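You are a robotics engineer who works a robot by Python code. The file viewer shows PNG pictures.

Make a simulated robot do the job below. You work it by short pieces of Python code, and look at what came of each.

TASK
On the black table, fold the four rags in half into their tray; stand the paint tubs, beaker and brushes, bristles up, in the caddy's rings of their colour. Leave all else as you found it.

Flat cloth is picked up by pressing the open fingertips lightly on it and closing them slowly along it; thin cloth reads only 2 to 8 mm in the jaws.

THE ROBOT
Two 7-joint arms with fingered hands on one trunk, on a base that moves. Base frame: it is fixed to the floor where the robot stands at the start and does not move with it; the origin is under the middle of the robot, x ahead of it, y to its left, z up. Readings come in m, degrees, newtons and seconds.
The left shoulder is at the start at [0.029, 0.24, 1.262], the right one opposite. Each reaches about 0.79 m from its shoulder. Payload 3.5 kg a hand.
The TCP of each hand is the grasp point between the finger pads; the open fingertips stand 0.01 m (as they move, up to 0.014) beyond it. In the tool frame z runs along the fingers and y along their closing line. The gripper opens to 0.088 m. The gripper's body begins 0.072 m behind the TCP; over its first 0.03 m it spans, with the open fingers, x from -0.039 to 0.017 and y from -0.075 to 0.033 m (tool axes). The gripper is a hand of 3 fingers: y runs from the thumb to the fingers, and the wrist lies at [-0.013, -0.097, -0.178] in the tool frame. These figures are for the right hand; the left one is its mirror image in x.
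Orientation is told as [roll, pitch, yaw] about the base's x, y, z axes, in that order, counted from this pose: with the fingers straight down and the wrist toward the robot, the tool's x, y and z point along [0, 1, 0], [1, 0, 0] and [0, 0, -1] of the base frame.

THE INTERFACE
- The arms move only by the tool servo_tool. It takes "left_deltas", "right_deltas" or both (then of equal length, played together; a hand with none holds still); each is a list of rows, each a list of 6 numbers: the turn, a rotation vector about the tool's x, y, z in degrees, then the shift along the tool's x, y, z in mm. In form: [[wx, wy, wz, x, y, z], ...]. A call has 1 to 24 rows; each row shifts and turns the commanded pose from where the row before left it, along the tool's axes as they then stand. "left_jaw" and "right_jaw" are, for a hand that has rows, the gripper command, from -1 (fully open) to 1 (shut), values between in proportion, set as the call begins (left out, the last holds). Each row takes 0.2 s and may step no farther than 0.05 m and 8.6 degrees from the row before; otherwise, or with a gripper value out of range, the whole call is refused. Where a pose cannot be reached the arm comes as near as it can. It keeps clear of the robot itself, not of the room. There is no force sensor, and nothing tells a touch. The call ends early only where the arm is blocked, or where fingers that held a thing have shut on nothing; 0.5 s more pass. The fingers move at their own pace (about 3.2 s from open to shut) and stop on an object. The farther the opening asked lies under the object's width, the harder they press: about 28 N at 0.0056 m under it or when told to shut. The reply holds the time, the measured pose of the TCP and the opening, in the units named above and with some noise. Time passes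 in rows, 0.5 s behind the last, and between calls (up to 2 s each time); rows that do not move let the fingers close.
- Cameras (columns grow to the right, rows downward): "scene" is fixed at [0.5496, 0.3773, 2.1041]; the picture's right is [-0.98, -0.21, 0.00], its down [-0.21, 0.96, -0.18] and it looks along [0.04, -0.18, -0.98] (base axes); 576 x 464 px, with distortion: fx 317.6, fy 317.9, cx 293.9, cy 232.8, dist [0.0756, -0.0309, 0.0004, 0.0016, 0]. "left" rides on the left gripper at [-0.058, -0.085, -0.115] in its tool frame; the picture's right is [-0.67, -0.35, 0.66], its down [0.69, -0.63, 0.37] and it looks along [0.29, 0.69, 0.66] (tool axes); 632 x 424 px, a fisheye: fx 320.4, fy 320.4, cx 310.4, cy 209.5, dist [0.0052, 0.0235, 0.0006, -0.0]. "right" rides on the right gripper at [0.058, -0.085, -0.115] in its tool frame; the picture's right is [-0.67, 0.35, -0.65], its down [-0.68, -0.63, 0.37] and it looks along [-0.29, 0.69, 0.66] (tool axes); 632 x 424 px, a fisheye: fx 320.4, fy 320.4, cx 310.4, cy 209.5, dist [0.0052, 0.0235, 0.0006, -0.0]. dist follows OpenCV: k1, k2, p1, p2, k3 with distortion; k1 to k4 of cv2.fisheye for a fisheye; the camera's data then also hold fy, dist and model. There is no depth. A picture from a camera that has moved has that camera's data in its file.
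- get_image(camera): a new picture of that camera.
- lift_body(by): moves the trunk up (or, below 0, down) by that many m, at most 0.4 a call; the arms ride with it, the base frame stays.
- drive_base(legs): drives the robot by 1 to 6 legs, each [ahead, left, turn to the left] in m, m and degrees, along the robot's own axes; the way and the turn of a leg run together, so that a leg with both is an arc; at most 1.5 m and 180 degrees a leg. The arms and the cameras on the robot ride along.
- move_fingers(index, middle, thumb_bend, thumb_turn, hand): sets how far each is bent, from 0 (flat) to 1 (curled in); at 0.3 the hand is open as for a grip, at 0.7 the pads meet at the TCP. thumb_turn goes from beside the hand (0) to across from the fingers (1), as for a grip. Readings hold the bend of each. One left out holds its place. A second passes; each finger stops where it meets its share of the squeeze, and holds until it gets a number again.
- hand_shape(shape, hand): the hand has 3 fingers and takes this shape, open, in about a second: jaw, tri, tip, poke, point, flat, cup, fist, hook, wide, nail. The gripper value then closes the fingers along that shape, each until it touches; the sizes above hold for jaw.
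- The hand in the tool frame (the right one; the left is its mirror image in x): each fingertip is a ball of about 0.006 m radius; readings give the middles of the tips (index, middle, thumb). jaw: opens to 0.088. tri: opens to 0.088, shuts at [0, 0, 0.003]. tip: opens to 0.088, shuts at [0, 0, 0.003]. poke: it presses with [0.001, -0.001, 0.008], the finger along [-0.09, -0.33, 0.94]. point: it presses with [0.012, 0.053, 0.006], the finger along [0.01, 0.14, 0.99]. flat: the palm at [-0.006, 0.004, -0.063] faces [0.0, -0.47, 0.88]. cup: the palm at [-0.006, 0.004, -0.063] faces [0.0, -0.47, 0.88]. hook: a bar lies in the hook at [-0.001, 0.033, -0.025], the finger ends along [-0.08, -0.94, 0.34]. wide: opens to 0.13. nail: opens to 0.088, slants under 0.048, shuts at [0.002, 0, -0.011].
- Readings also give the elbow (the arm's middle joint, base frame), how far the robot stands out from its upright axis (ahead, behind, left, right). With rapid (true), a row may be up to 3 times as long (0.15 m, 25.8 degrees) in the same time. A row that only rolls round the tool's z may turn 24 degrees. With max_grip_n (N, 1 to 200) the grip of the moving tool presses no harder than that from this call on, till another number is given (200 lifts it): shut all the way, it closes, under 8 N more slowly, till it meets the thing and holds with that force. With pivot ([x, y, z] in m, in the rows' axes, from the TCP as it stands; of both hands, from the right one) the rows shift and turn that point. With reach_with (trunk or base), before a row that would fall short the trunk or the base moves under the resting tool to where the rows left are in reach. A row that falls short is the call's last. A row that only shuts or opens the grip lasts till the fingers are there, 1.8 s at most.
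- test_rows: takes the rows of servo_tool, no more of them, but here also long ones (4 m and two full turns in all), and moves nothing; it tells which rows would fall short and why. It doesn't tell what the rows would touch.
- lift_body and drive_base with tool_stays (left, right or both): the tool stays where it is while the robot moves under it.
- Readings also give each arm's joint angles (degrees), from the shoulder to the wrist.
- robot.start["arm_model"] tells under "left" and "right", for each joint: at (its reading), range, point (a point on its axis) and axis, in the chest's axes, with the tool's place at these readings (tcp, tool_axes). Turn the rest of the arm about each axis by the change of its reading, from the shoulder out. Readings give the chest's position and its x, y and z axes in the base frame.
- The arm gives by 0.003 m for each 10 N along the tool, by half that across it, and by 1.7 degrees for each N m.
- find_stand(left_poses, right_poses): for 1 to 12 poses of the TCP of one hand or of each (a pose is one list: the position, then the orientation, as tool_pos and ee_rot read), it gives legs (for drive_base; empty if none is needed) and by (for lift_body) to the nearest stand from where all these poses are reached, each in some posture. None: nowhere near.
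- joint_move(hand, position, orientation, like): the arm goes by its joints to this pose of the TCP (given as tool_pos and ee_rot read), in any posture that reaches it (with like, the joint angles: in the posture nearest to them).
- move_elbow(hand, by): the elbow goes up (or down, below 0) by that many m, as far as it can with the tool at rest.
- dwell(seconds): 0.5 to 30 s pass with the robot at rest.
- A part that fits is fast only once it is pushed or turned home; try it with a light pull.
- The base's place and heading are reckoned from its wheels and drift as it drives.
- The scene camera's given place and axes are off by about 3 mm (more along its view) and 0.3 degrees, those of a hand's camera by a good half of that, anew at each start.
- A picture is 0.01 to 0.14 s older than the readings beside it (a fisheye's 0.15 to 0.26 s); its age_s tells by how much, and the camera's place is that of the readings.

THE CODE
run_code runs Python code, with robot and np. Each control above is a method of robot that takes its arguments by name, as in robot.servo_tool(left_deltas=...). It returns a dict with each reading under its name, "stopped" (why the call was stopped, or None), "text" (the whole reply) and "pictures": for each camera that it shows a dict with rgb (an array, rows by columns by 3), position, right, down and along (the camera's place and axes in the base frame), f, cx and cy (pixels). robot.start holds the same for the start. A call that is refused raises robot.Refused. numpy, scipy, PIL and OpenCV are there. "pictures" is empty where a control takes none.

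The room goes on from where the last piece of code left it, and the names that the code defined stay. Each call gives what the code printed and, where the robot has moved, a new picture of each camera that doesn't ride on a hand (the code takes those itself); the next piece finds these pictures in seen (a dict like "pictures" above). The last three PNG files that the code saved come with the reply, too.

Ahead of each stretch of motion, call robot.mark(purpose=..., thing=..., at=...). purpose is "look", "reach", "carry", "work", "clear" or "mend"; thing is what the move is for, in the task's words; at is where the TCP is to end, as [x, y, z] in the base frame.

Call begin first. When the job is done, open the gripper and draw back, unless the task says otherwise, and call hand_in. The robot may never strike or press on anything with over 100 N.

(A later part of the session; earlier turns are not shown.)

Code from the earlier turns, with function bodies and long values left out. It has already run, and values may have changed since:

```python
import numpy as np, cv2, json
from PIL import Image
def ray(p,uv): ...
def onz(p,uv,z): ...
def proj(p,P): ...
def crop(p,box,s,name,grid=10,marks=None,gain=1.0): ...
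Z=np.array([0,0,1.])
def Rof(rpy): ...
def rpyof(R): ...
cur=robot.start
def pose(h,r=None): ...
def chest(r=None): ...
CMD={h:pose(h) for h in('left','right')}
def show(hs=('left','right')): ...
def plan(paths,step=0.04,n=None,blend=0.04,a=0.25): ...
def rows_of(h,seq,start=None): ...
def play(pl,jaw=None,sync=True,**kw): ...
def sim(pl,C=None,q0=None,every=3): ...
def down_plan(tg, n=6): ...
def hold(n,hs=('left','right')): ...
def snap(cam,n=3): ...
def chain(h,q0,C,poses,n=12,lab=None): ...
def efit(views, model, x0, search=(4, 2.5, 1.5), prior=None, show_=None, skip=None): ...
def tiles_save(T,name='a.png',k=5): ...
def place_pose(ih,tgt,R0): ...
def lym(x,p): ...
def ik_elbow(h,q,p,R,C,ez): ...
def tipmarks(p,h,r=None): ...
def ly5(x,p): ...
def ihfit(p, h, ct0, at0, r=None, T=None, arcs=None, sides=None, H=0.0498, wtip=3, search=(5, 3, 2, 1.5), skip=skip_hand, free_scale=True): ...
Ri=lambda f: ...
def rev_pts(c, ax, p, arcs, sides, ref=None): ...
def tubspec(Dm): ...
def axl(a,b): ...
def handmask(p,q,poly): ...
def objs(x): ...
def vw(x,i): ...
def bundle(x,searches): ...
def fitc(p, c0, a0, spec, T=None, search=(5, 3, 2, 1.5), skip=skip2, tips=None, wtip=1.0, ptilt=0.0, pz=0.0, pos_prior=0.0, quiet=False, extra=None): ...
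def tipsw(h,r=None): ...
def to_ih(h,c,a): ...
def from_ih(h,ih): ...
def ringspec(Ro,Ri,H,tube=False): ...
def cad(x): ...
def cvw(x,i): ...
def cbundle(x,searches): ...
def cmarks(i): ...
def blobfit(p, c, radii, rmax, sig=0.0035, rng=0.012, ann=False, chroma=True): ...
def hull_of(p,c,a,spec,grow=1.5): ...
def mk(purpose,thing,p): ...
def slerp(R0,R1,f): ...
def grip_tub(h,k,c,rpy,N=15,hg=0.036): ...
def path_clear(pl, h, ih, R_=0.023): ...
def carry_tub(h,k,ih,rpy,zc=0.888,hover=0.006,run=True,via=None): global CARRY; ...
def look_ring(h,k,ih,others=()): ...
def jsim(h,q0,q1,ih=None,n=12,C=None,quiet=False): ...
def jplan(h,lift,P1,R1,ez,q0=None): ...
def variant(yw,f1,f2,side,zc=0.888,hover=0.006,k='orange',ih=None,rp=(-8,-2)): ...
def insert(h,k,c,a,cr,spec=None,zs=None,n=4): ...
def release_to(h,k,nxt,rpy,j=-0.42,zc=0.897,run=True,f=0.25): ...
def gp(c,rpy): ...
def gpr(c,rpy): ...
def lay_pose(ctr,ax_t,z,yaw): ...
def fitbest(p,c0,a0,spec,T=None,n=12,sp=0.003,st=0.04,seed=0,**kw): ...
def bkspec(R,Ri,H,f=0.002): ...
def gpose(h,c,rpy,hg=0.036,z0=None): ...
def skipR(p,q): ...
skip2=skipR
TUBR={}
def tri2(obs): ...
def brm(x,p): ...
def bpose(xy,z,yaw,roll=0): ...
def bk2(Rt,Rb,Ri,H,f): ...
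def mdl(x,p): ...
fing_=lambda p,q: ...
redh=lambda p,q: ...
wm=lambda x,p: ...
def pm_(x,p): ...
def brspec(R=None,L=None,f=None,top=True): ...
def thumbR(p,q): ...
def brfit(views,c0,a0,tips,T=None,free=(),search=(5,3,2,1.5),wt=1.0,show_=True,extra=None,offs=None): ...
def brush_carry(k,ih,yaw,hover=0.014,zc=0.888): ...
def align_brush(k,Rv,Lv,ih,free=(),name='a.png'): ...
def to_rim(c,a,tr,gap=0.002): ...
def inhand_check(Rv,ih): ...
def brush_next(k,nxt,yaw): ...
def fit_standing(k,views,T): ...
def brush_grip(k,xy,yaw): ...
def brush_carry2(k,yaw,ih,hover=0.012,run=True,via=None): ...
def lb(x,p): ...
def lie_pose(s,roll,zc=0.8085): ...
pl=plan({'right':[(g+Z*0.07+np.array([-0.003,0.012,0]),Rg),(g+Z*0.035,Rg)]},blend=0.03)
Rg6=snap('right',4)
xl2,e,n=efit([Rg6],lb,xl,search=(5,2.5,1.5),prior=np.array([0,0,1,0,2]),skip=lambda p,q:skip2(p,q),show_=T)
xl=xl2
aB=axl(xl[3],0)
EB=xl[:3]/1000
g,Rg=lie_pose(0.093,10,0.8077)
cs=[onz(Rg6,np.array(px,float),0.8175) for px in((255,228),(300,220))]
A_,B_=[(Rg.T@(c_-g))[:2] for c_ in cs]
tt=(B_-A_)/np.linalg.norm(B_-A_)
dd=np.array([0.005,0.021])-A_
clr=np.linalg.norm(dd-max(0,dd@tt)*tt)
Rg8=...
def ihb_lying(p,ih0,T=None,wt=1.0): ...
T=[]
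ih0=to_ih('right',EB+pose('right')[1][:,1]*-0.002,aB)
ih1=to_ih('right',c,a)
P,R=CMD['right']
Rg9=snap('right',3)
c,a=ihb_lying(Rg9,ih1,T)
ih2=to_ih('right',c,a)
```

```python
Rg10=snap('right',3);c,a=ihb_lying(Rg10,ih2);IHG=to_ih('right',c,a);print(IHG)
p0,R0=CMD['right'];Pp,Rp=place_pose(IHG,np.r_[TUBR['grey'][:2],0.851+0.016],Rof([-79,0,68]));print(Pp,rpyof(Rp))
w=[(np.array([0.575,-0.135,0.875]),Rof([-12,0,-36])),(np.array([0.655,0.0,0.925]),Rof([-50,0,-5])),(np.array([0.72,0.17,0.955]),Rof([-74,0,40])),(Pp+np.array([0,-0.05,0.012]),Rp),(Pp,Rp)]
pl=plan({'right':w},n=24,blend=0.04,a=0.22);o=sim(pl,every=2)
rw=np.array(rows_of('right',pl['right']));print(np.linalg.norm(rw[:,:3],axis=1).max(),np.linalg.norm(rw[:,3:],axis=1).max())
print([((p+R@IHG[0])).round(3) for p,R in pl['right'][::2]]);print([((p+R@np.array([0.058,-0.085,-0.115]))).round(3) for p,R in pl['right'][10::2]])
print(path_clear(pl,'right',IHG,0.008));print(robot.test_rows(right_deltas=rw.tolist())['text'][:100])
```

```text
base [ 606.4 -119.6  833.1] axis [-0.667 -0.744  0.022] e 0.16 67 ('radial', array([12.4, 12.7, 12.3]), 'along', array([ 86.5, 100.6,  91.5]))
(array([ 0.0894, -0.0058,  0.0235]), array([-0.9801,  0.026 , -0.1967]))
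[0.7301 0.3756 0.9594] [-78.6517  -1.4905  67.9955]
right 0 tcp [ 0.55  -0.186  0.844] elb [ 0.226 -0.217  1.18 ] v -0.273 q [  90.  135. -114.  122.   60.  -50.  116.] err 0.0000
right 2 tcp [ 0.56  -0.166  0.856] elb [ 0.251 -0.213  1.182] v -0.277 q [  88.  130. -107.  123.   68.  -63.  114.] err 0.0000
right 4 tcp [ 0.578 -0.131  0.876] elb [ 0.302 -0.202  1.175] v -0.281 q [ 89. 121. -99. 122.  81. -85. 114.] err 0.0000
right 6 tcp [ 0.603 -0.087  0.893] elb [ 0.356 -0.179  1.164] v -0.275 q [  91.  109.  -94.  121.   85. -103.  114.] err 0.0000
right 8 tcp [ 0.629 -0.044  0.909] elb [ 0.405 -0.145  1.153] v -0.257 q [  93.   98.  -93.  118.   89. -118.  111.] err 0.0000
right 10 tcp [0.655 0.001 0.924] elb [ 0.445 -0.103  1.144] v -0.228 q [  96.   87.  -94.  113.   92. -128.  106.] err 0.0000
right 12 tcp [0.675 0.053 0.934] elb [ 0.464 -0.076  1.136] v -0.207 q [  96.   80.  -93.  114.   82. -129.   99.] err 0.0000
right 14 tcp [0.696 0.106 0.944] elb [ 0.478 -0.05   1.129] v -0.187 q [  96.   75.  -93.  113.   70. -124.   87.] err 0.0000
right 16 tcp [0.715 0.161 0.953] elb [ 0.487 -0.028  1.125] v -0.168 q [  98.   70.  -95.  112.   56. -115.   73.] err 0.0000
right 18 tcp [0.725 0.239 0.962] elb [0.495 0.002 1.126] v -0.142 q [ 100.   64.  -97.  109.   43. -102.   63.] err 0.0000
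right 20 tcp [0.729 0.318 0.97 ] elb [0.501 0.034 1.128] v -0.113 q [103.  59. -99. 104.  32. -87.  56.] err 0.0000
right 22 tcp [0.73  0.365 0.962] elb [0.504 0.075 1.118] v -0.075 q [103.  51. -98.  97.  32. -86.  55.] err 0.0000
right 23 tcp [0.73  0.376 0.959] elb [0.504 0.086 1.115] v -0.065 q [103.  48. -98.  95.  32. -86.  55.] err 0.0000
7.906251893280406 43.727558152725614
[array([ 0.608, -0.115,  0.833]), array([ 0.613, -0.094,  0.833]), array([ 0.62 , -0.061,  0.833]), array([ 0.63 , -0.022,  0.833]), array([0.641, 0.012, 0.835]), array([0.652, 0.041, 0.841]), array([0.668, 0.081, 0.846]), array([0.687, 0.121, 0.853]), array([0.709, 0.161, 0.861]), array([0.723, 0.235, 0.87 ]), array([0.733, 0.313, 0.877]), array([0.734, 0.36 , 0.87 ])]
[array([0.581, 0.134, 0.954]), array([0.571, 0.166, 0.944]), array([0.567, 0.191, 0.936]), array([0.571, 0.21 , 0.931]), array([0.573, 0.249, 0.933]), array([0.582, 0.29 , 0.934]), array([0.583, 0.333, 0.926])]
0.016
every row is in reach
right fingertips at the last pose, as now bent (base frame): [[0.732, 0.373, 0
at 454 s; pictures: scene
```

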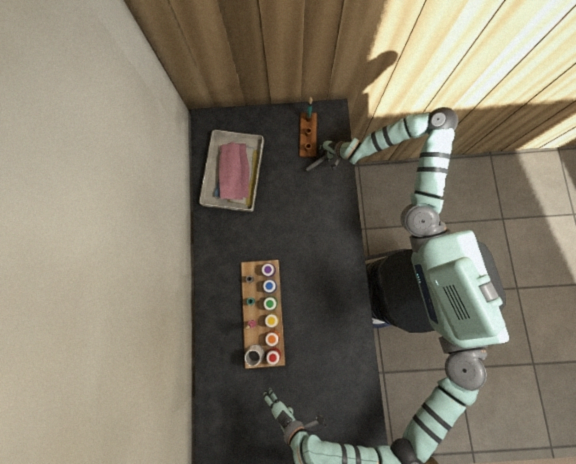

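```python
Pm=np.array([0.715,0.16,0.95]);Rm_=Rof([-78,0,45])
pl=plan({'right':[w[0],w[1],(Pm,Rm_)]},n=24,blend=0.04,a=0.22);print(max(np.linalg.norm(np.array(rows_of('right',pl['right']))[:,:3],axis=1)))
mk('carry','grey brush',Pp-Z*0.052);r=play(pl);show(['right']);print(cur['right_fingertips'])
Rg11=snap('right',3);crop(Rg11,(0,0,632,424),2,'a.png',gain=1.5,grid=0)
if not r['stopped']:
    c,a=ihb_lying(Rg11,IHG);IHG=to_ih('right',c,a);print(IHG)
```

```text
6.367378424438114
STOPPED stopped in row 16 (right hand): the held thing left the tool; the commanded pose is now the measured one
t: 457.4
left_tool_pos: [0.5301, 0.7237, 0.9599]
left_ee_rot: [0.1, -10.0, -26.7]
left_finger_gap: 0.0739
left_shape: jaw
left_bend: [0.37, 0.36, 0.37, 0.98]
left_fingertips: [[-0.0047, 0.0422, 0.0036], [0.0088, 0.0434, 0.0039], [-0.0003, -0.0433, 0.0033]]
left_joint angles: [78.3, 61.4, -43.8, 71.8, 120.5, -72.1, -8.9]
left_elbow: [0.139, 0.765, 1.059]
right_tool_pos: [0.6603, 0.027, 0.9312]
right_ee_rot: [-56.0, -2.0, 4.9]
right_finger_gap: 0.0
right_shape: jaw
right_bend: [0.7, 0.71, 0.7, 1.0]
right_fingertips: [[0.0052, 0.0026, 0.0034], [-0.0082, 0.0022, 0.0021], [0.0002, -0.0051, 0.0034]]
right [0.6684, 0.0359, 0.9312] [-56.0, -2.0, 5.64] gap 0.0 elb [0.455, -0.087, 1.144] q [97.9, 82.7, -95.6, 114.9, 84.8, -129.1, 101.9]
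t 457.4 base [0.0085, 0.237, np.float64(24.14)] chest [0.0523, 0.257, 1.077] pitch 13.5 [-0.159, 0.296] [0.72, 0.25, 0.5, 0.55]
[[0.0052, 0.0026, 0.0034], [-0.0082, 0.0022, 0.0021], [0.0002, -0.0051, 0.0034]]
at 457 s; pictures: scene, a.png
```

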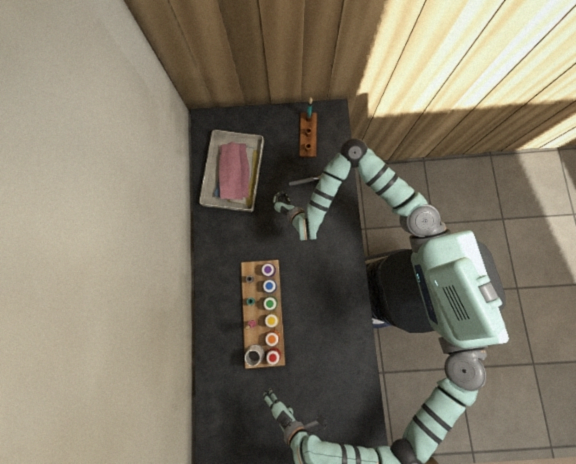

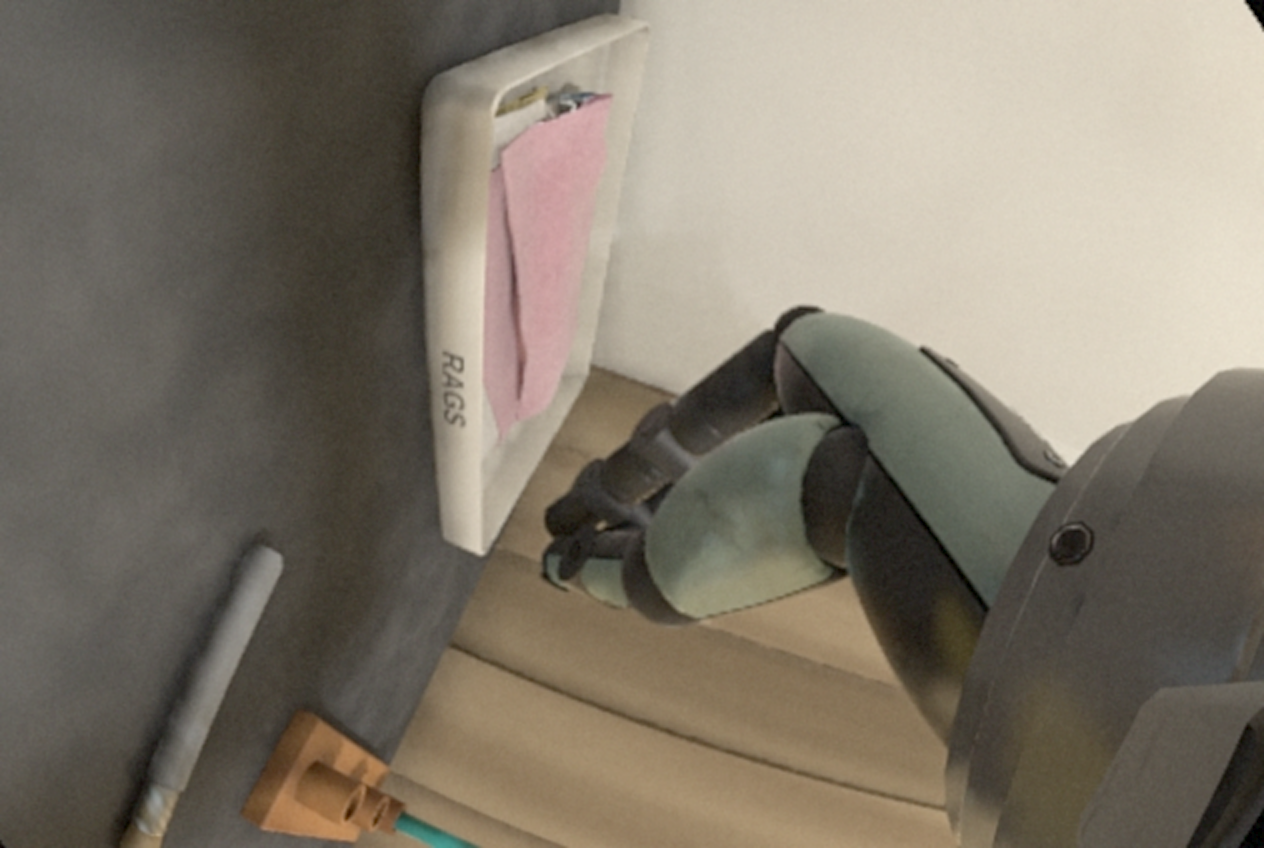

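```python
Rg12=snap('right',4);S=snap('scene',8)
e0=onz(Rg12,np.array([133.5,276.]),0.808);e1=onz(Rg12,np.array([83,392.]),0.808);print(e0,e1,np.linalg.norm(e1-e0))
T=[];xl,e,n=efit([Rg12],lb,np.r_[e0*1000,np.degrees(np.arctan2(*(e1-e0)[1::-1])),8.1],search=(4,2.5,1.5),prior=np.array([0,0,5,0,2]),show_=T);print(xl.round(1),e,n)
aB=axl(xl[3],0);EB=xl[:3]/1000
Image.fromarray(np.hstack([cv2.resize(T[0],(600,600)),crop(S,(260,140,360,240),6,None,gain=1.7,grid=20)])).save('a.png')
C2=chest();qn=np.array(cur['right_joint angles'],float);P0,R0=pose('right');c_=EB+aB*0.085;print('grip',c_)
t=np.r_[TUBR['grey'][:2],0.905]
print('A');RA=Rof([0,0,xl[3]+90]);q=chain('right',qn,C2,[(c_+Z*0.05,RA),(c_,RA)],lab=['over','grip'])
chain('right',q,C2,[(np.array([0.64,0.02,0.87]),Rof([-25,0,-35])),(np.array([0.70,0.15,0.92]),Rof([-70,0,25])),(t+Z*0.045,Rof([-88,0,68])),(t,Rof([-88,0,68]))],lab=['m1','m2','over','seat'])
print('B');RB=Rof([0,0,xl[3]+270]);q=chain('right',qn,C2,[(np.array([0.62,-0.02,0.90]),Rof([-20,0,55])),(c_+Z*0.05,RB),(c_,RB)],lab=[None,'over','grip'])
for psi in (-25,-5,15):
    chain('right',q,C2,[(np.array([0.64,0.02,0.87]),Rof([30,0,70])),(np.array([0.70,0.15,0.92]),Rof([70,0,psi+25])),(t+Z*0.045,Rof([88,0,psi])),(t,Rof([88,0,psi]))],lab=['m1','m2','over','seat %d'%psi])
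```

```text
[ 0.6679 -0.0544  0.808 ] [ 0.5726 -0.1031  0.808 ] 0.10700170627429482
[ 669.7  -53.9  808.  -154.     8.1] 0.10981448553709368 52
grip [ 0.5933 -0.0911  0.808 ]
A
over err 0.0000 [ 89. 111. -98. 119.  91. -97. 153.] sw 0.348 elb [ 0.349 -0.183  1.164] minz 1.144
grip err 0.0000 [  84.  106. -102.  117.   84.  -90.  157.] sw 0.357 elb [ 0.371 -0.173  1.151] minz 1.151
m1 err 0.0000 [  97.   85.  -97.  106.  104. -118.  134.] sw 0.400 elb [ 0.45  -0.095  1.143] minz 1.143
m2 err 0.0000 [ 100.   64. -101.  107.   72. -127.   90.] sw 0.398 elb [0.497 0.004 1.122] minz 1.122
over err 0.0000 [ 108.   44. -112.   93.   30.  -91.   64.] sw 0.446 elb [0.501 0.11  1.129] minz 1.119
seat err 0.0000 [ 103.   41. -113.   89.   27.  -92.   68.] sw 0.459 elb [0.503 0.121 1.098] minz 1.098
B
over err 0.1160 [  87.  103. -105.   71.  164. -101.  -91.] sw 0.511 elb [ 0.383 -0.165  1.148] minz 1.148
grip err 0.1099 [  19.   86.  -15.   69.  161. -111.  -75.] sw 0.518 elb [ 0.366 -0.187  1.043] minz 1.043
m1 err 0.0005 [  43.   80.  -27.   62.  164. -107.  -14.] sw 0.533 elb [ 0.416 -0.143  1.034] minz 1.031
m2 err 0.0002 [ 22.  84. -21.  97. 154. -13.  10.] sw 0.431 elb [ 0.373 -0.181  1.032] minz 1.018
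over err 0.0000 [ 62.  55. -55.  97. 144.  55. -13.] sw 0.433 elb [ 0.473 -0.019  0.971] minz 0.971
seat -25 err 0.0000 [ 57.  51. -55.  92. 136.  53.  -7.] sw 0.449 elb [ 0.463 -0.012  0.944] minz 0.944
m1 err 0.0005 [  43.   80.  -27.   62.  164. -107.  -14.] sw 0.533 elb [ 0.416 -0.143  1.034] minz 1.031
m2 err 0.0002 [ 33.  73. -18.  77. 159. -54.  14.] sw 0.495 elb [ 0.4   -0.147  0.989] minz 0.989
over err 0.0000 [ 62.  60. -56.  89. 138.  20.  16.] sw 0.461 elb [ 0.472 -0.039  0.991] minz 0.975
seat -5 err 0.0001 [ 55.  53. -48.  83. 128.  15.  20.] sw 0.477 elb [ 0.457 -0.03   0.945] minz 0.945
m1 err 0.0005 [  43.   80.  -27.   62.  164. -107.  -14.] sw 0.533 elb [ 0.416 -0.143  1.034] minz 1.031
m2 err 0.0003 [ 51.  61. -16.  50. 164. -97.  22.] sw 0.557 elb [ 0.45  -0.074  0.975] minz 0.975
over err 0.0000 [ 54.  44. -24.  70. 134. -32.  25.] sw 0.515 elb [0.457 0.002 0.926] minz 0.926
seat 15 err 0.0000 [ 51.  39. -20.  64. 136. -37.  17.] sw 0.529 elb [0.445 0.018 0.901] minz 0.901
at 457 s; pictures: a.png
```

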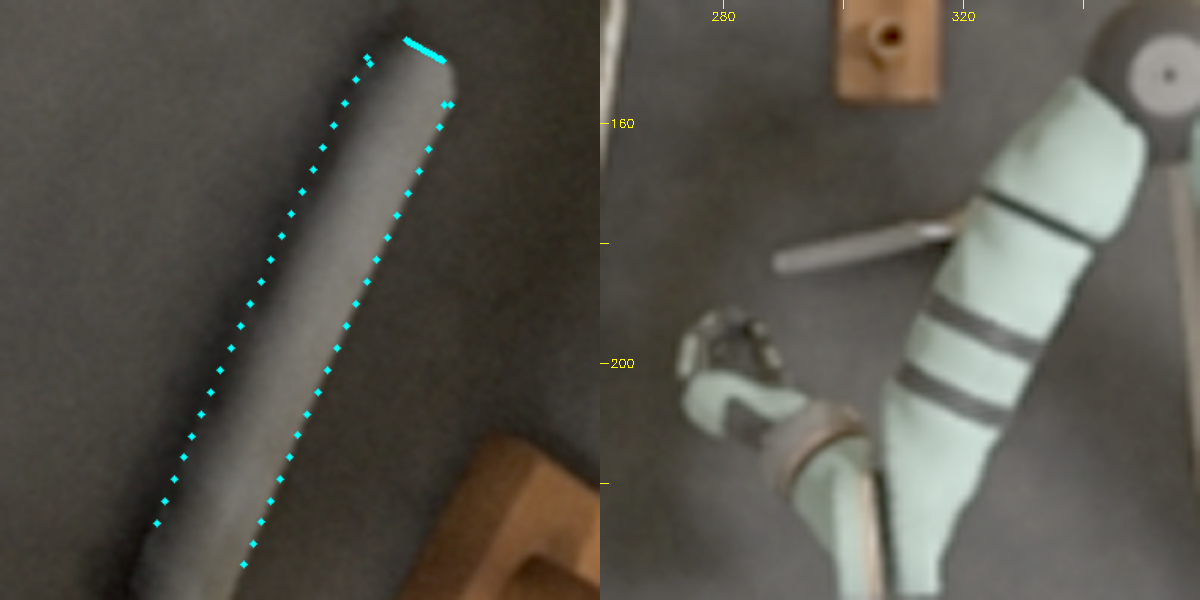

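```python
import inspect
S=snap('scene');Rv0=snap('right',5)
crop(S,(150,40,400,290),4,'s.png',gain=1.4,grid=20)
crop(Rv0,(0,0,632,424),2,'a.png',gain=1.4,grid=20,marks=proj(Rv0,np.array([EB+aB*s for s in (0,0.05,0.085,0.106,0.153)])))
print(Rv0['position'])
```

```text
[0.5685 0.1588 0.9447]
at 457 s; pictures: s.png, a.png
```

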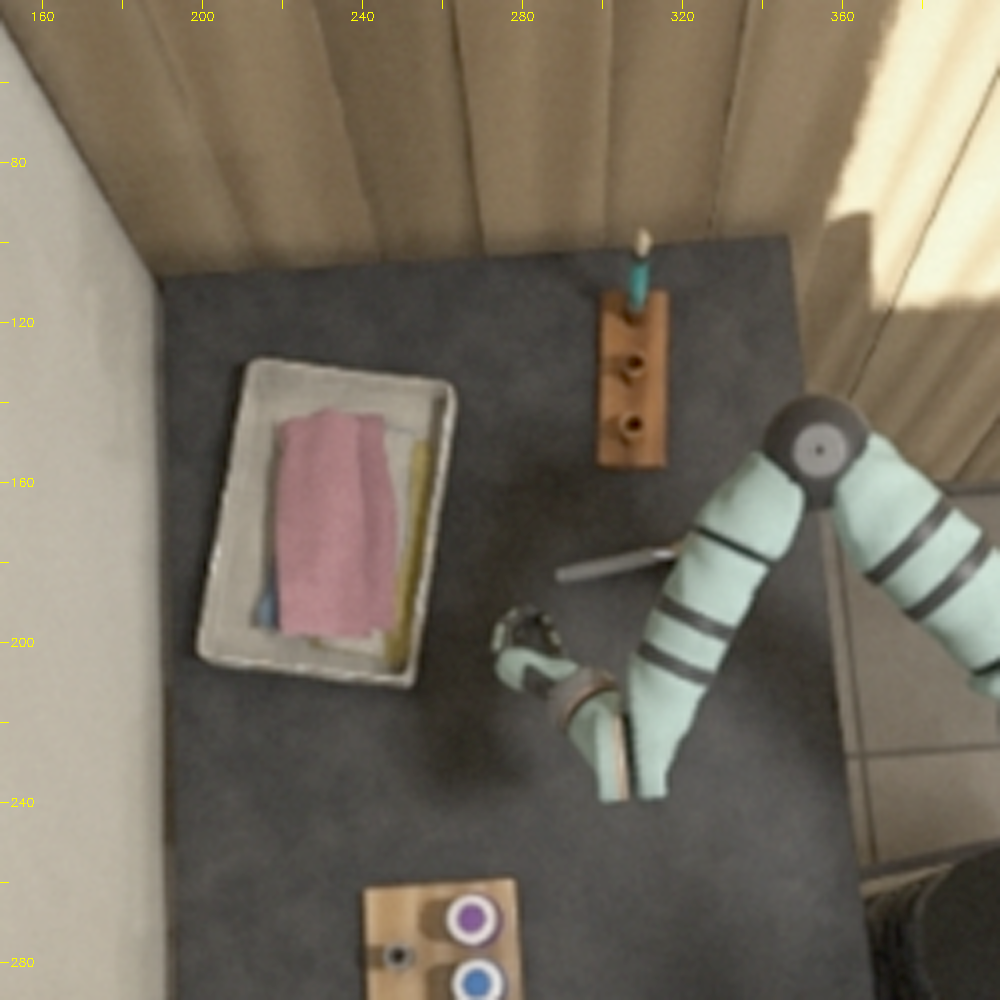

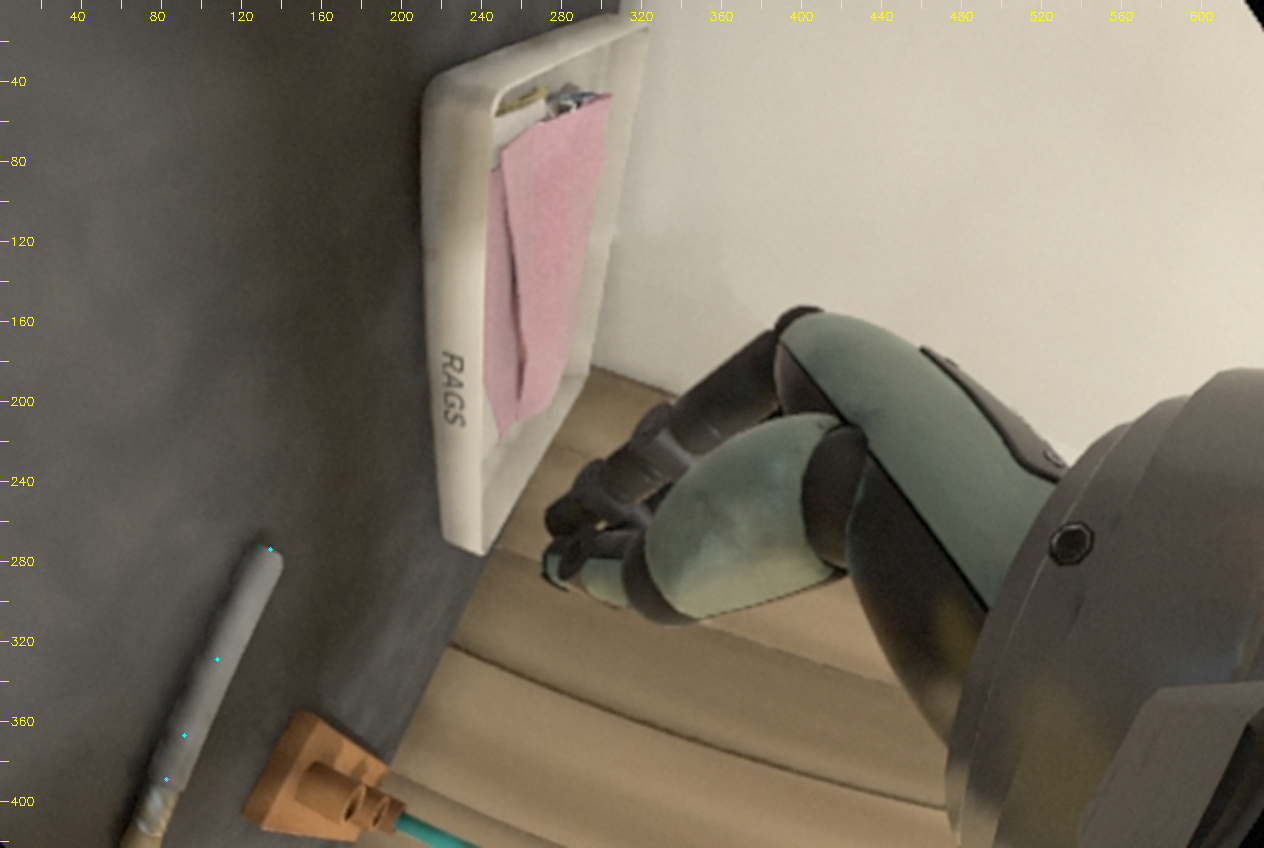

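```python
x1,e,n=efit([Rv0],lb,xl,prior=np.array([0.05,0.05,5,0.05,3]));print(x1.round(2),e,n)
g,Rg=lie_pose(0.085,0,0.8065);hv=g+Z*0.034;P,R=CMD['right']
pl=plan({'right':[(np.r_[(P*0.3+hv*0.7)[:2],0.885],slerp(R,Rg,0.72)),(hv,Rg)]},step=0.042,blend=0.03);print(len(pl['right']))
o=sim(pl,every=3)
mk('mend','grey brush',g);play(pl,jaw=0.33);show(['right']);print(cur['right_fingertips'])
Rv1=snap('right',5);T=[]
x2,e,n=efit([Rv1],lb,x1,prior=np.array([0.05,0.05,5,0.05,3]),show_=T,skip=thumbR);print(x2.round(2),e,n)
x3,e,n=efit([Rv0,Rv1],lb,x2,prior=np.array([0.05,0.05,0.05,0.05,0.05]),show_=T,skip=lambda p,q:thumbR(p,q)&(p is Rv1));print(x3.round(2),e,n)
tiles_save(T,'b.png')
crop(Rv1,(100,100,500,424),3,'a.png',gain=1.4,grid=20,marks=tipmarks(Rv1,'right'))
```

```text
[ 669.79  -54.11  808.   -154.12    8.07] 0.11039243678013513 54
15
right 0 tcp [0.667 0.033 0.93 ] elb [ 0.457 -0.085  1.143] v -0.215 q [  97.   83.  -96.  115.   85. -129.  103.] err 0.0001
right 3 tcp [0.653 0.009 0.917] elb [ 0.446 -0.101  1.146] v -0.226 q [  97.   87.  -96.  115.   90. -129.  118.] err 0.0000
right 6 tcp [ 0.635 -0.021  0.902] elb [ 0.425 -0.126  1.15 ] v -0.244 q [  96.   93.  -96.  116.   94. -125.  133.] err 0.0000
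right 9 tcp [ 0.618 -0.051  0.885] elb [ 0.396 -0.153  1.156] v -0.261 q [  93.  100.  -96.  117.   95. -115.  144.] err 0.0000
right 12 tcp [ 0.6   -0.081  0.854] elb [ 0.365 -0.174  1.159] v -0.273 q [  89.  107.  -98.  118.   91. -100.  152.] err 0.0000
right 14 tcp [ 0.594 -0.091  0.844] elb [ 0.356 -0.18   1.161] v -0.275 q [ 87. 109. -99. 118.  89. -95. 154.] err 0.0001
right meas-cmd mm [-0.1016 -1.1128 -0.3   ] deg [ 0.  -0.1 -0.2]
right [0.5941, -0.0918, 0.8432] [0.1, 0.0, -64.26] gap 0.0293 elb [0.352, -0.184, 1.161] q [85.6, 109.5, -96.7, 118.8, 89.5, -95.5, 154.9]
t 460.9 base [0.0085, 0.237, np.float64(24.14)] chest [0.0517, 0.256, 1.077] pitch 13.4 [-0.159, 0.296] [0.72, 0.25, 0.5, 0.6]
[[0.0049, 0.0197, 0.0038], [-0.0092, 0.0213, 0.0028], [0.0004, -0.0209, 0.0021]]
[ 670.3   -52.63  808.   -155.15    7.94] 0.2595165526569495 49
[ 667.44  -48.68  811.84 -154.88    7.93] 0.19776538101151714 118
at 461 s; pictures: scene, b.png, a.png
```

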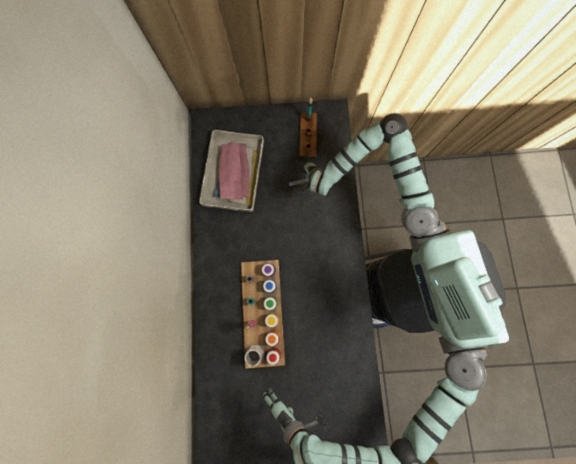

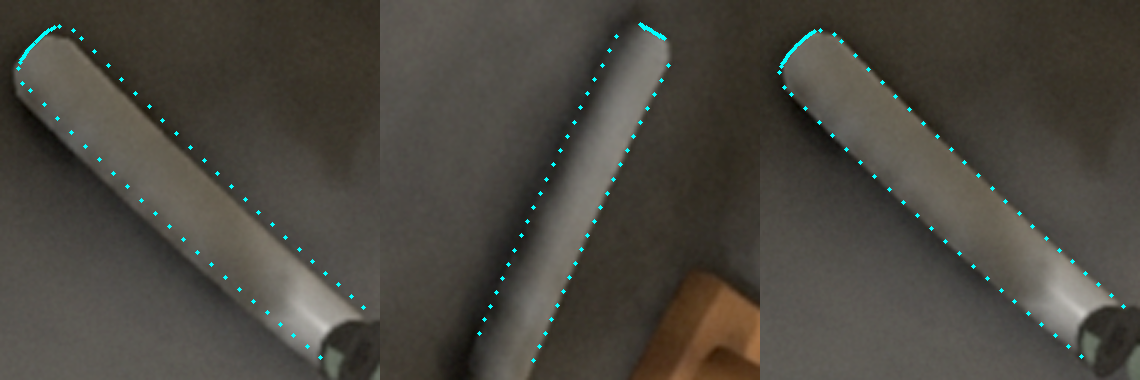

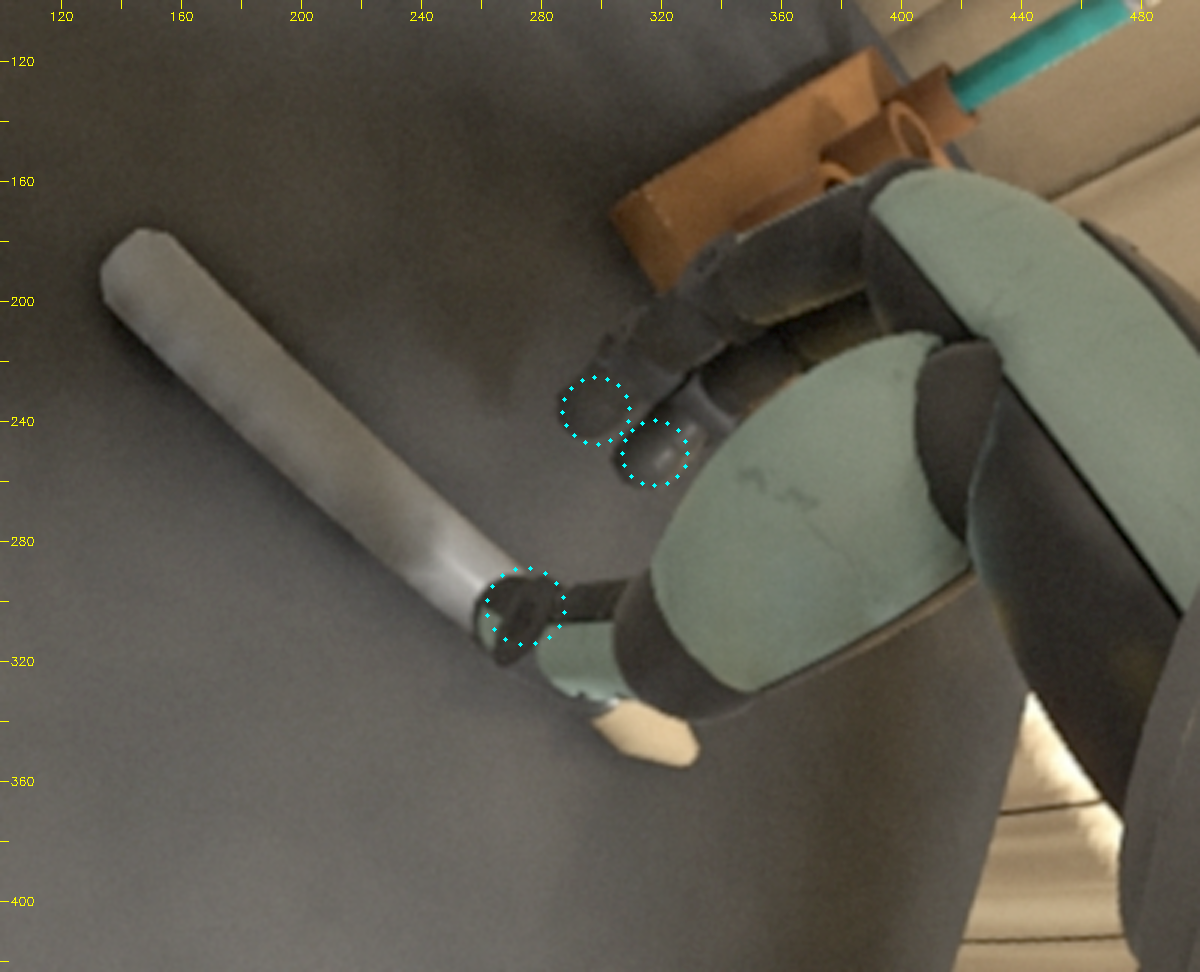

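```python
Rv1=snap('right',5);show(['right']);T=[]
cam=Rv1['position']
for z in (806,808,810,812):
    f=(z/1000-cam[2])/(x3[2]/1000-cam[2]);c=(cam+(x3[:3]/1000-cam)*f)*1000
    xa,e,n=efit([Rv1],lb,np.r_[c,x3[3],x3[4]*f],search=(3,2,1.5),prior=np.array([0.05,0.05,5,0.05,0.05]),show_=T if z==808 else None,skip=thumbR);print(xa.round(2),e,n)
    if z==808: x4=xa
# same rod in the earlier picture and in the scene picture
for xx in (x4,x3):
    P_=lb(xx,Rv0)[0];q=proj(Rv0,P_);T.append(cv2.resize(crop(Rv0,(40,255,200,415),4,None,grid=0,gain=1.8,marks=q),(380,380)))
tiles_save(T,'b.png')
crop(Rv0,(50,255,170,424),7,'a.png',grid=10,gain=2.0,marks=proj(Rv0,lb(x4,Rv0)[0]))
```

```text
right [0.5941, -0.0918, 0.8432] [0.1, 0.0, -64.26] gap 0.0293 elb [0.352, -0.184, 1.161] q [85.6, 109.5, -96.7, 118.8, 89.5, -95.5, 154.9]
t 460.9 base [0.0085, 0.237, np.float64(24.14)] chest [0.0517, 0.256, 1.077] pitch 13.4 [-0.159, 0.296] [0.72, 0.25, 0.5, 0.6]
[ 669.72  -51.1   806.   -154.97    8.25] 0.12718977198048473 63
[ 669.    -50.34  808.   -155.04    8.17] 0.10012232926387797 63
[ 668.25  -49.49  810.   -154.99    8.05] 0.12030504301261459 62
[ 667.49  -48.66  812.   -154.98    7.95] 0.15004113651772158 62
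at 461 s; pictures: b.png, a.png
```

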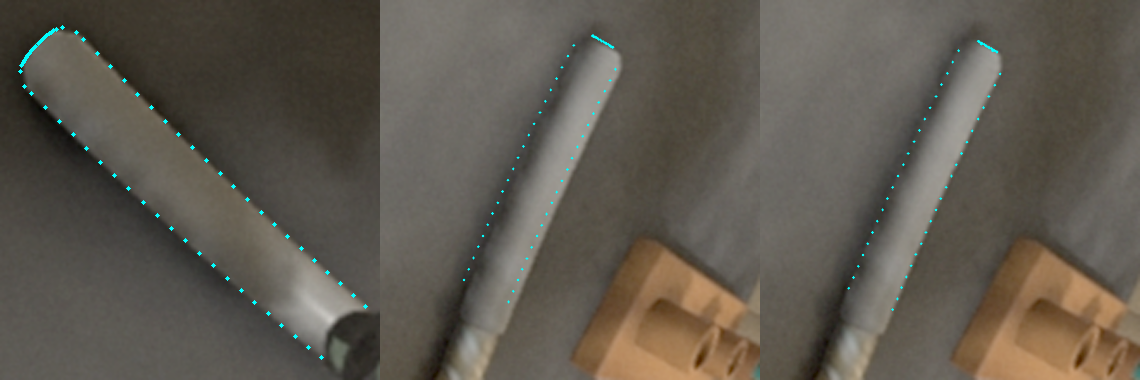

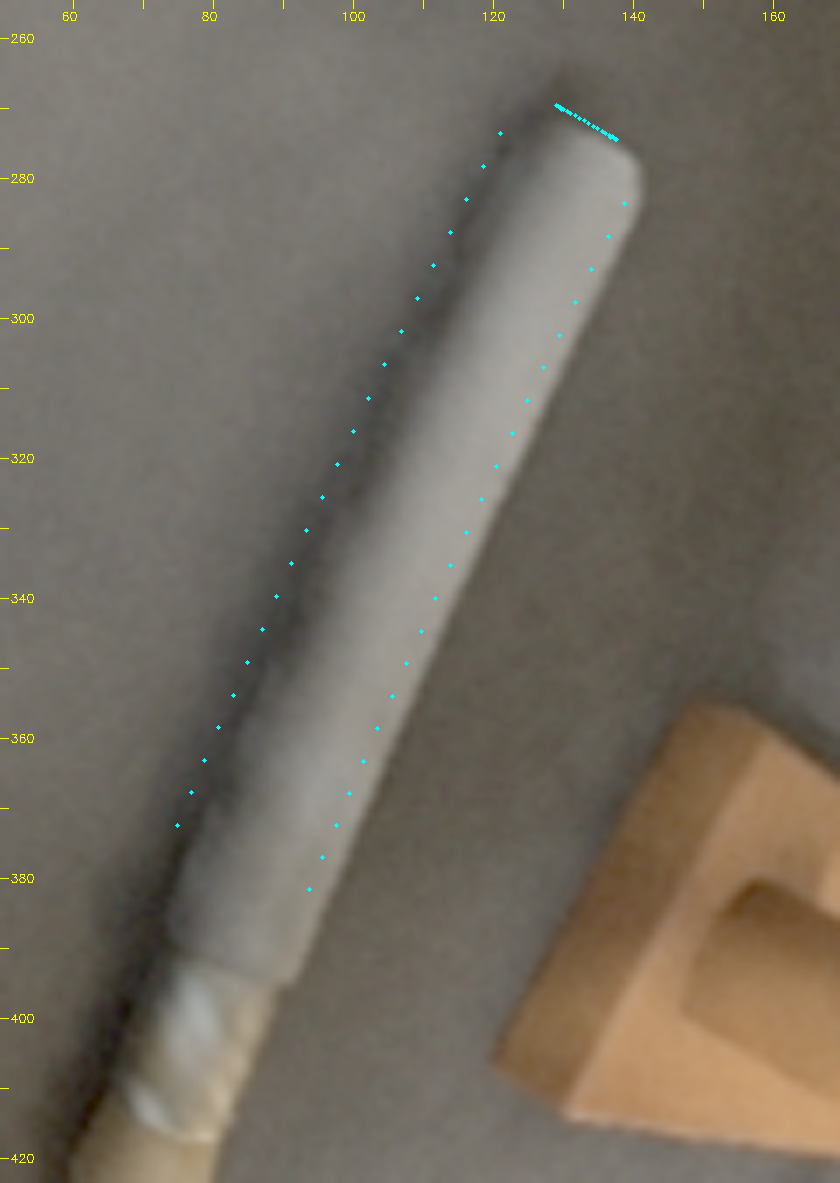

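```python
xl=np.array([668.5,-49.8,809.0,-155.0,8.1]);EB=xl[:3]/1000;aB=axl(xl[3],0)
g,Rg=lie_pose(0.085,4,0.8062);print(g,rpyof(Rg))
mk('reach','grey brush',g);P,R=CMD['right']
play({'right':[(np.r_[(P+(g-P)*min(1,f*1.8))[:2],P[2]+(g[2]-P[2])*f],slerp(R,Rg,min(1,f*1.6))) for f in (0.12,0.38,0.65,0.85,0.96,1)]})
show(['right']);print(cur['right_fingertips']);print(tipsw('right'))
Rv2=snap('right',5);T=[]
cam=Rv2['position']
xa,e,n=efit([Rv2],lb,xl,search=(4,3,2,1.5),prior=np.array([0.05,0.05,5,0.05,0.05]),show_=T,skip=thumbR);print(xa.round(2),e,n)
xb,e,n=efit([Rv1,Rv2],lb,xa,search=(3,2,1.5),prior=np.array([0.05,0.05,0.02,0.05,0.05]),show_=T,skip=thumbR);print(xb.round(2),e,n)
tiles_save(T,'b.png')
crop(Rv2,(200,180,400,360),5,'a.png',gain=1.6,grid=20,marks=tipmarks(Rv2,'right'))
```

```text
[ 0.5922 -0.0854  0.8093] [  4.   0. -65.]
right meas-cmd mm [-0.0783 -0.4106  1.1376] deg [-0.1 -0.   0.1]
right [0.5921, -0.0858, 0.8104] [4.0, -0.1, -64.86] gap 0.0298 elb [0.362, -0.18, 1.153] q [81.3, 107.1, -98.6, 119.7, 81.0, -89.0, 161.4]
t 462.6 base [0.0085, 0.237, np.float64(24.14)] chest [0.0513, 0.2561, 1.0771] pitch 13.4 [-0.159, 0.296] [0.72, 0.25, 0.5, 0.6]
[[0.0049, 0.0197, 0.0038], [-0.0092, 0.0213, 0.0028], [0.0004, -0.0209, 0.0021]]
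[[ 0.6051 -0.1015  0.807 ]
 [ 0.593  -0.1089  0.807 ]
 [ 0.5837 -0.0667  0.8083]]
[ 668.78  -49.83  809.   -154.91    8.15] 0.10016152162563488 54
[ 668.38  -49.58  809.7  -155.02    8.1 ] 0.1379296839059258 117
at 463 s; pictures: scene, b.png, a.png
```

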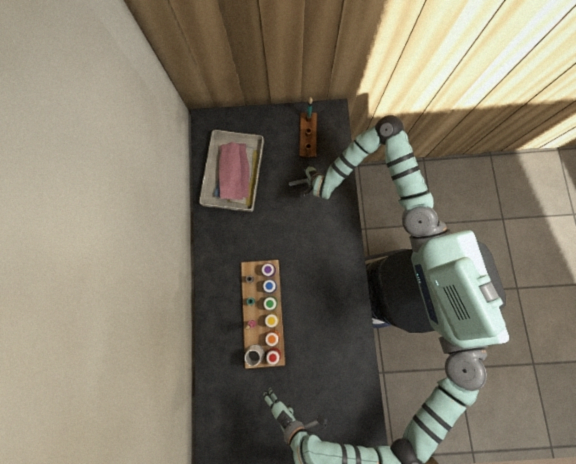

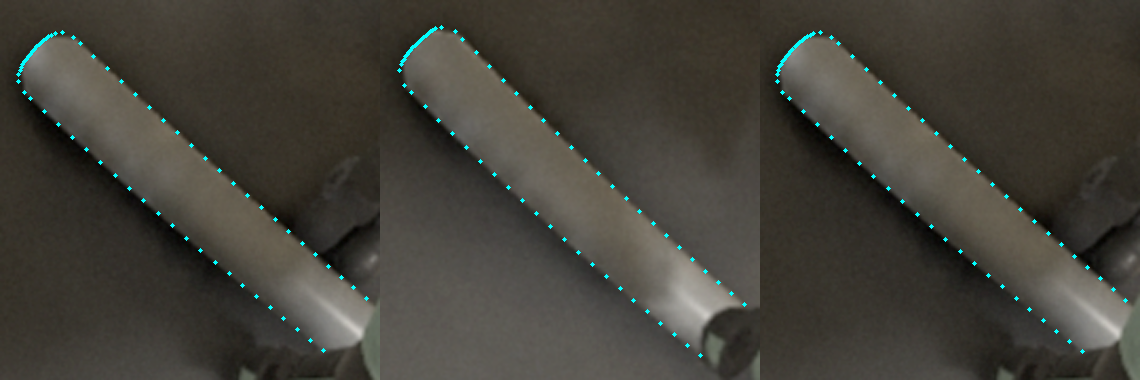

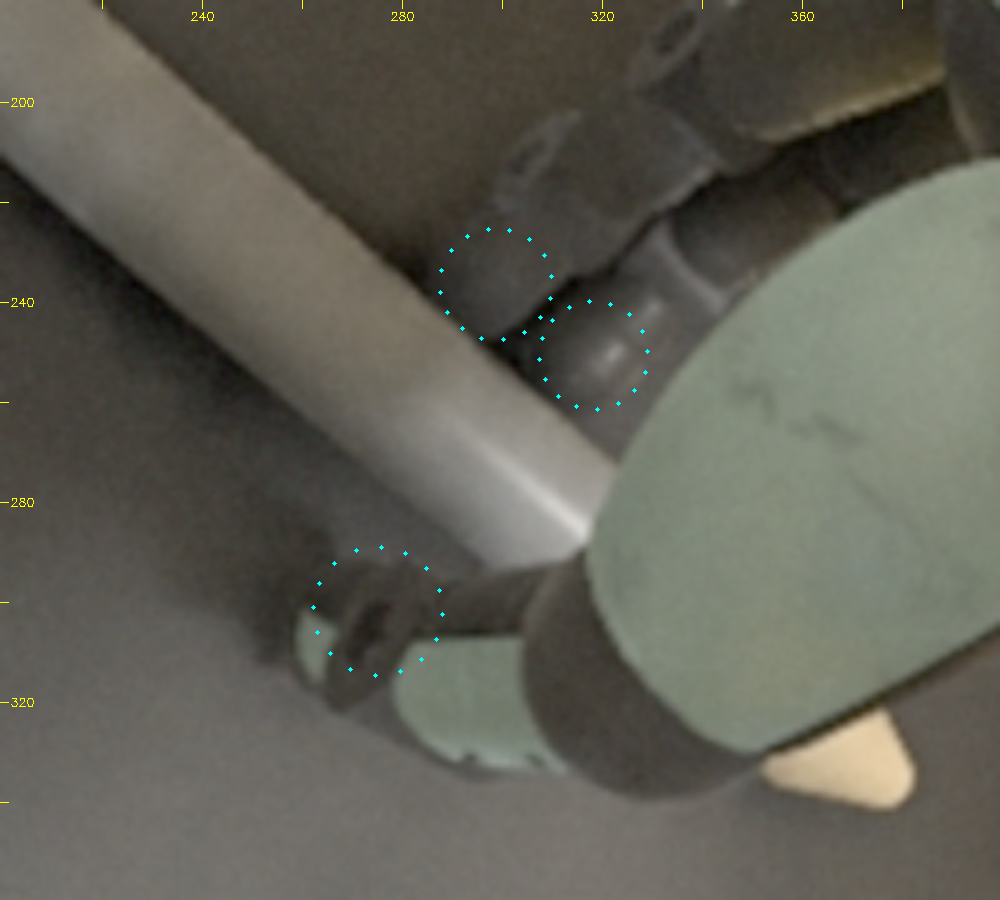

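```python
P,R=pose('right')
def onx(p,uv,x):
    d=R.T@ray(p,uv)[0];o=R.T@(p['position']-P);return o+d*(x-o[0])/d[0]
for nm,uv,x in (('idx tip',(298,237),0.005),('idx dip',(320,216),0.006),('idx pip',(345,193),0.007),('th tip',(275,302),0.0),('th pad a',(290,294),0.0),('th pad b',(308,292),0.0)):
    print(nm,(onx(Rv2,uv,x)*1000).round(1))
crop(Rv2,(240,160,400,345),6,'a.png',gain=2.2,grid=10)
crop(Rv0,(250,180,400,320),6,'b.png',gain=2.2,grid=10)
print(R.T@(xb[:3]/1000+aB*0.085-P))
```

```text
idx tip [ 5.  19.2  4. ]
idx dip [  6.   28.1 -10. ]
idx pip [  7.   36.9 -25.6]
th tip [  0.  -20.6   2.9]
th pad a [  0.  -17.8  -6.7]
th pad b [  0.  -19.6 -20. ]
[-0.0006 -0.0006  0.0007]
at 463 s; pictures: a.png, b.png
```

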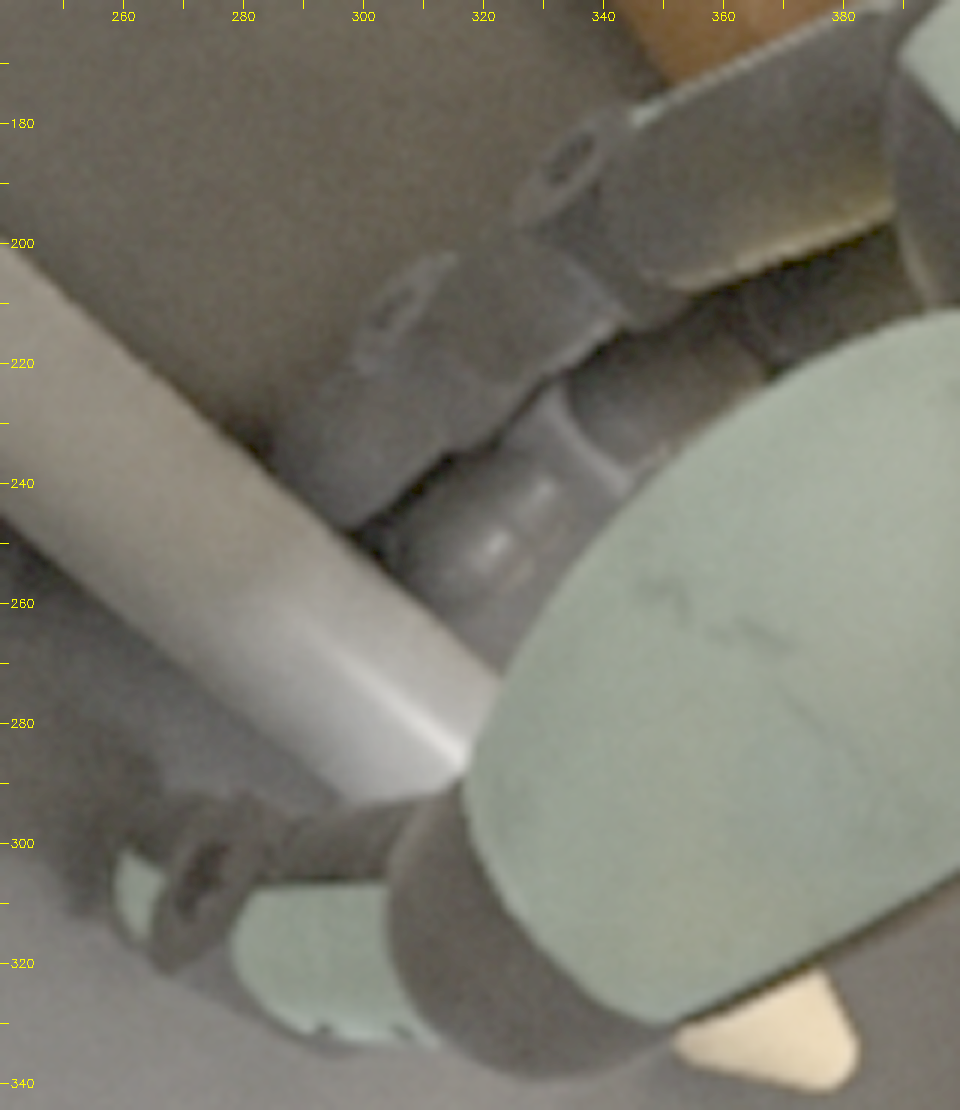

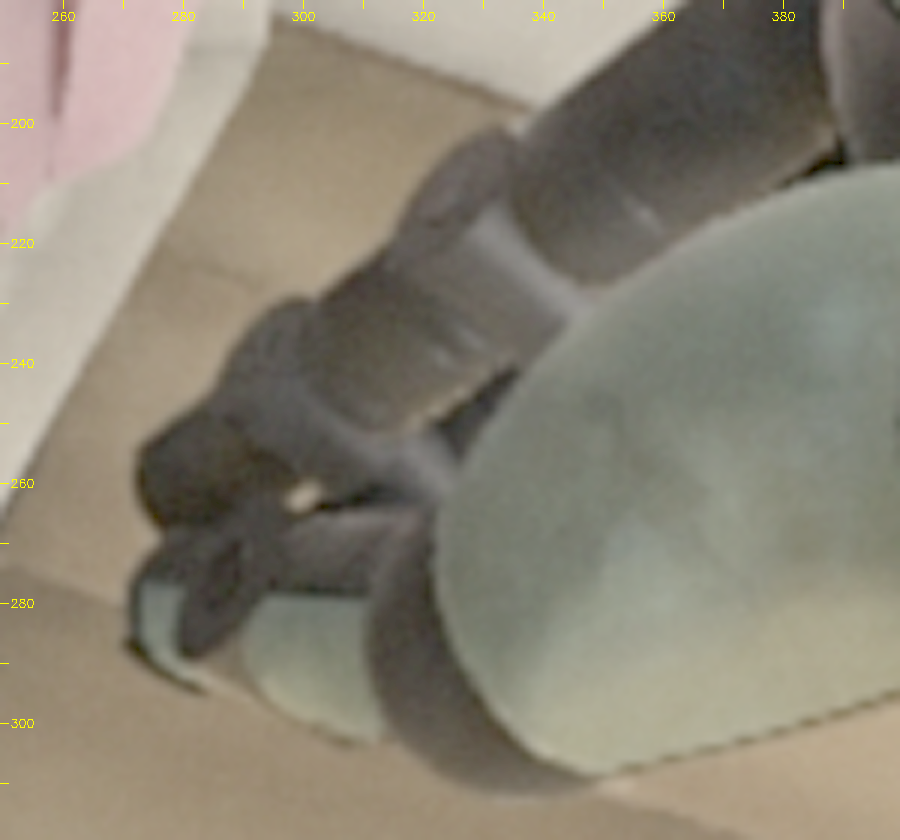

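```python
P,R=CMD['right'];P1=np.r_[P[:2],0.8115]
mk('reach','grey brush',P1)
play({'right':[(P1,R)]*6},jaw=1,max_grip_n=20);show(['right']);print(cur['right_fingertips']);print(tipsw('right'))
G1=snap('right',5);r1=dict(cur);T=[]
xa,e,n=efit([G1],lb,xb,search=(4,3,2,1.5),prior=np.array([0.05,0.05,5,0.05,0.05]),show_=T,skip=thumbR);print(xa.round(2),e,n)
P,R=pose('right');print(R.T@(xa[:3]/1000+axl(xa[3],0)*0.085-P))
crop(G1,(200,180,400,360),5,'a.png',gain=1.8,grid=20,marks=tipmarks(G1,'right'))
print(cur['text'] if 'text' in cur else '')
```

```text
right meas-cmd mm [ 0.3217 -1.5106 -0.7   ] deg [0.1 0.  0. ]
right [0.5925, -0.0869, 0.8108] [4.0, 0.1, -64.96] gap 0.0087 elb [0.361, -0.181, 1.153] q [81.3, 107.4, -98.5, 119.6, 81.1, -88.7, 161.0]
t 465.0 base [0.0085, 0.237, np.float64(24.14)] chest [0.0518, 0.2561, 1.077] pitch 13.4 [-0.159, 0.296] [0.72, 0.25, 0.5, 0.6]
[[0.0114, 0.0064, 0.0027], [-0.0083, 0.0111, 0.0034], [-0.0008, -0.0137, 0.0018]]
[[ 0.6057 -0.0878  0.8089]
 [ 0.5899 -0.1004  0.8068]
 [ 0.5861 -0.0748  0.809 ]]
[ 668.66  -51.95  809.7  -157.57    9.27] 0.15021440018846507 14
[-0.0012 -0.0033  0.001 ]
t: 465.0
left_tool_pos: [0.5302, 0.723, 0.9601]
left_ee_rot: [0.1, -10.0, -26.7]
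left_finger_gap: 0.0739
left_shape: jaw
left_bend: [0.37, 0.36, 0.37, 0.98]
left_fingertips: [[-0.0047, 0.0422, 0.0036], [0.0088, 0.0434, 0.0039], [-0.0003, -0.0433, 0.0033]]
left_joint angles: [78.3, 61.2, -43.8, 71.6, 120.6, -72.2, -9.0]
left_elbow: [0.14, 0.765, 1.059]
right_tool_pos: [0.5828, -0.0948, 0.8108]
right_ee_rot: [4.0, 0.1, -65.7]
right_finger_gap: 0.0087
right_shape: jaw
right_bend: [0.69, 0.66, 0.63, 1.0]
right_fingertips: [[0.0114, 0.0064, 0.0027], [-0.0083, 0.0111, 0.0034], [-0.0008, -0.0137, 0.0018]]
right_joint angles: [81.3, 107.4, -98.5, 119.6, 81.1, -88.7, 161.0]
right_elbow: [0.35, -0.186, 1.153]
right joints allow a turn about the tool's z of: [10.0, -80.0]
trunk travel left (down, up): [-0.159, 0.296]
robot x, y, heading: [0.003, 0.2366, 23.4]
stands out: [0.72, 0.25, 0.5, 0.6]
chest position: [0.0466, 0.2551, 1.077]
chest axes: [[0.892, 0.3881, -0.2319], [-0.3988, 0.917, 0.0004], [0.2129, 0.0921, 0.9727]]
at 465 s; pictures: scene, a.png
```

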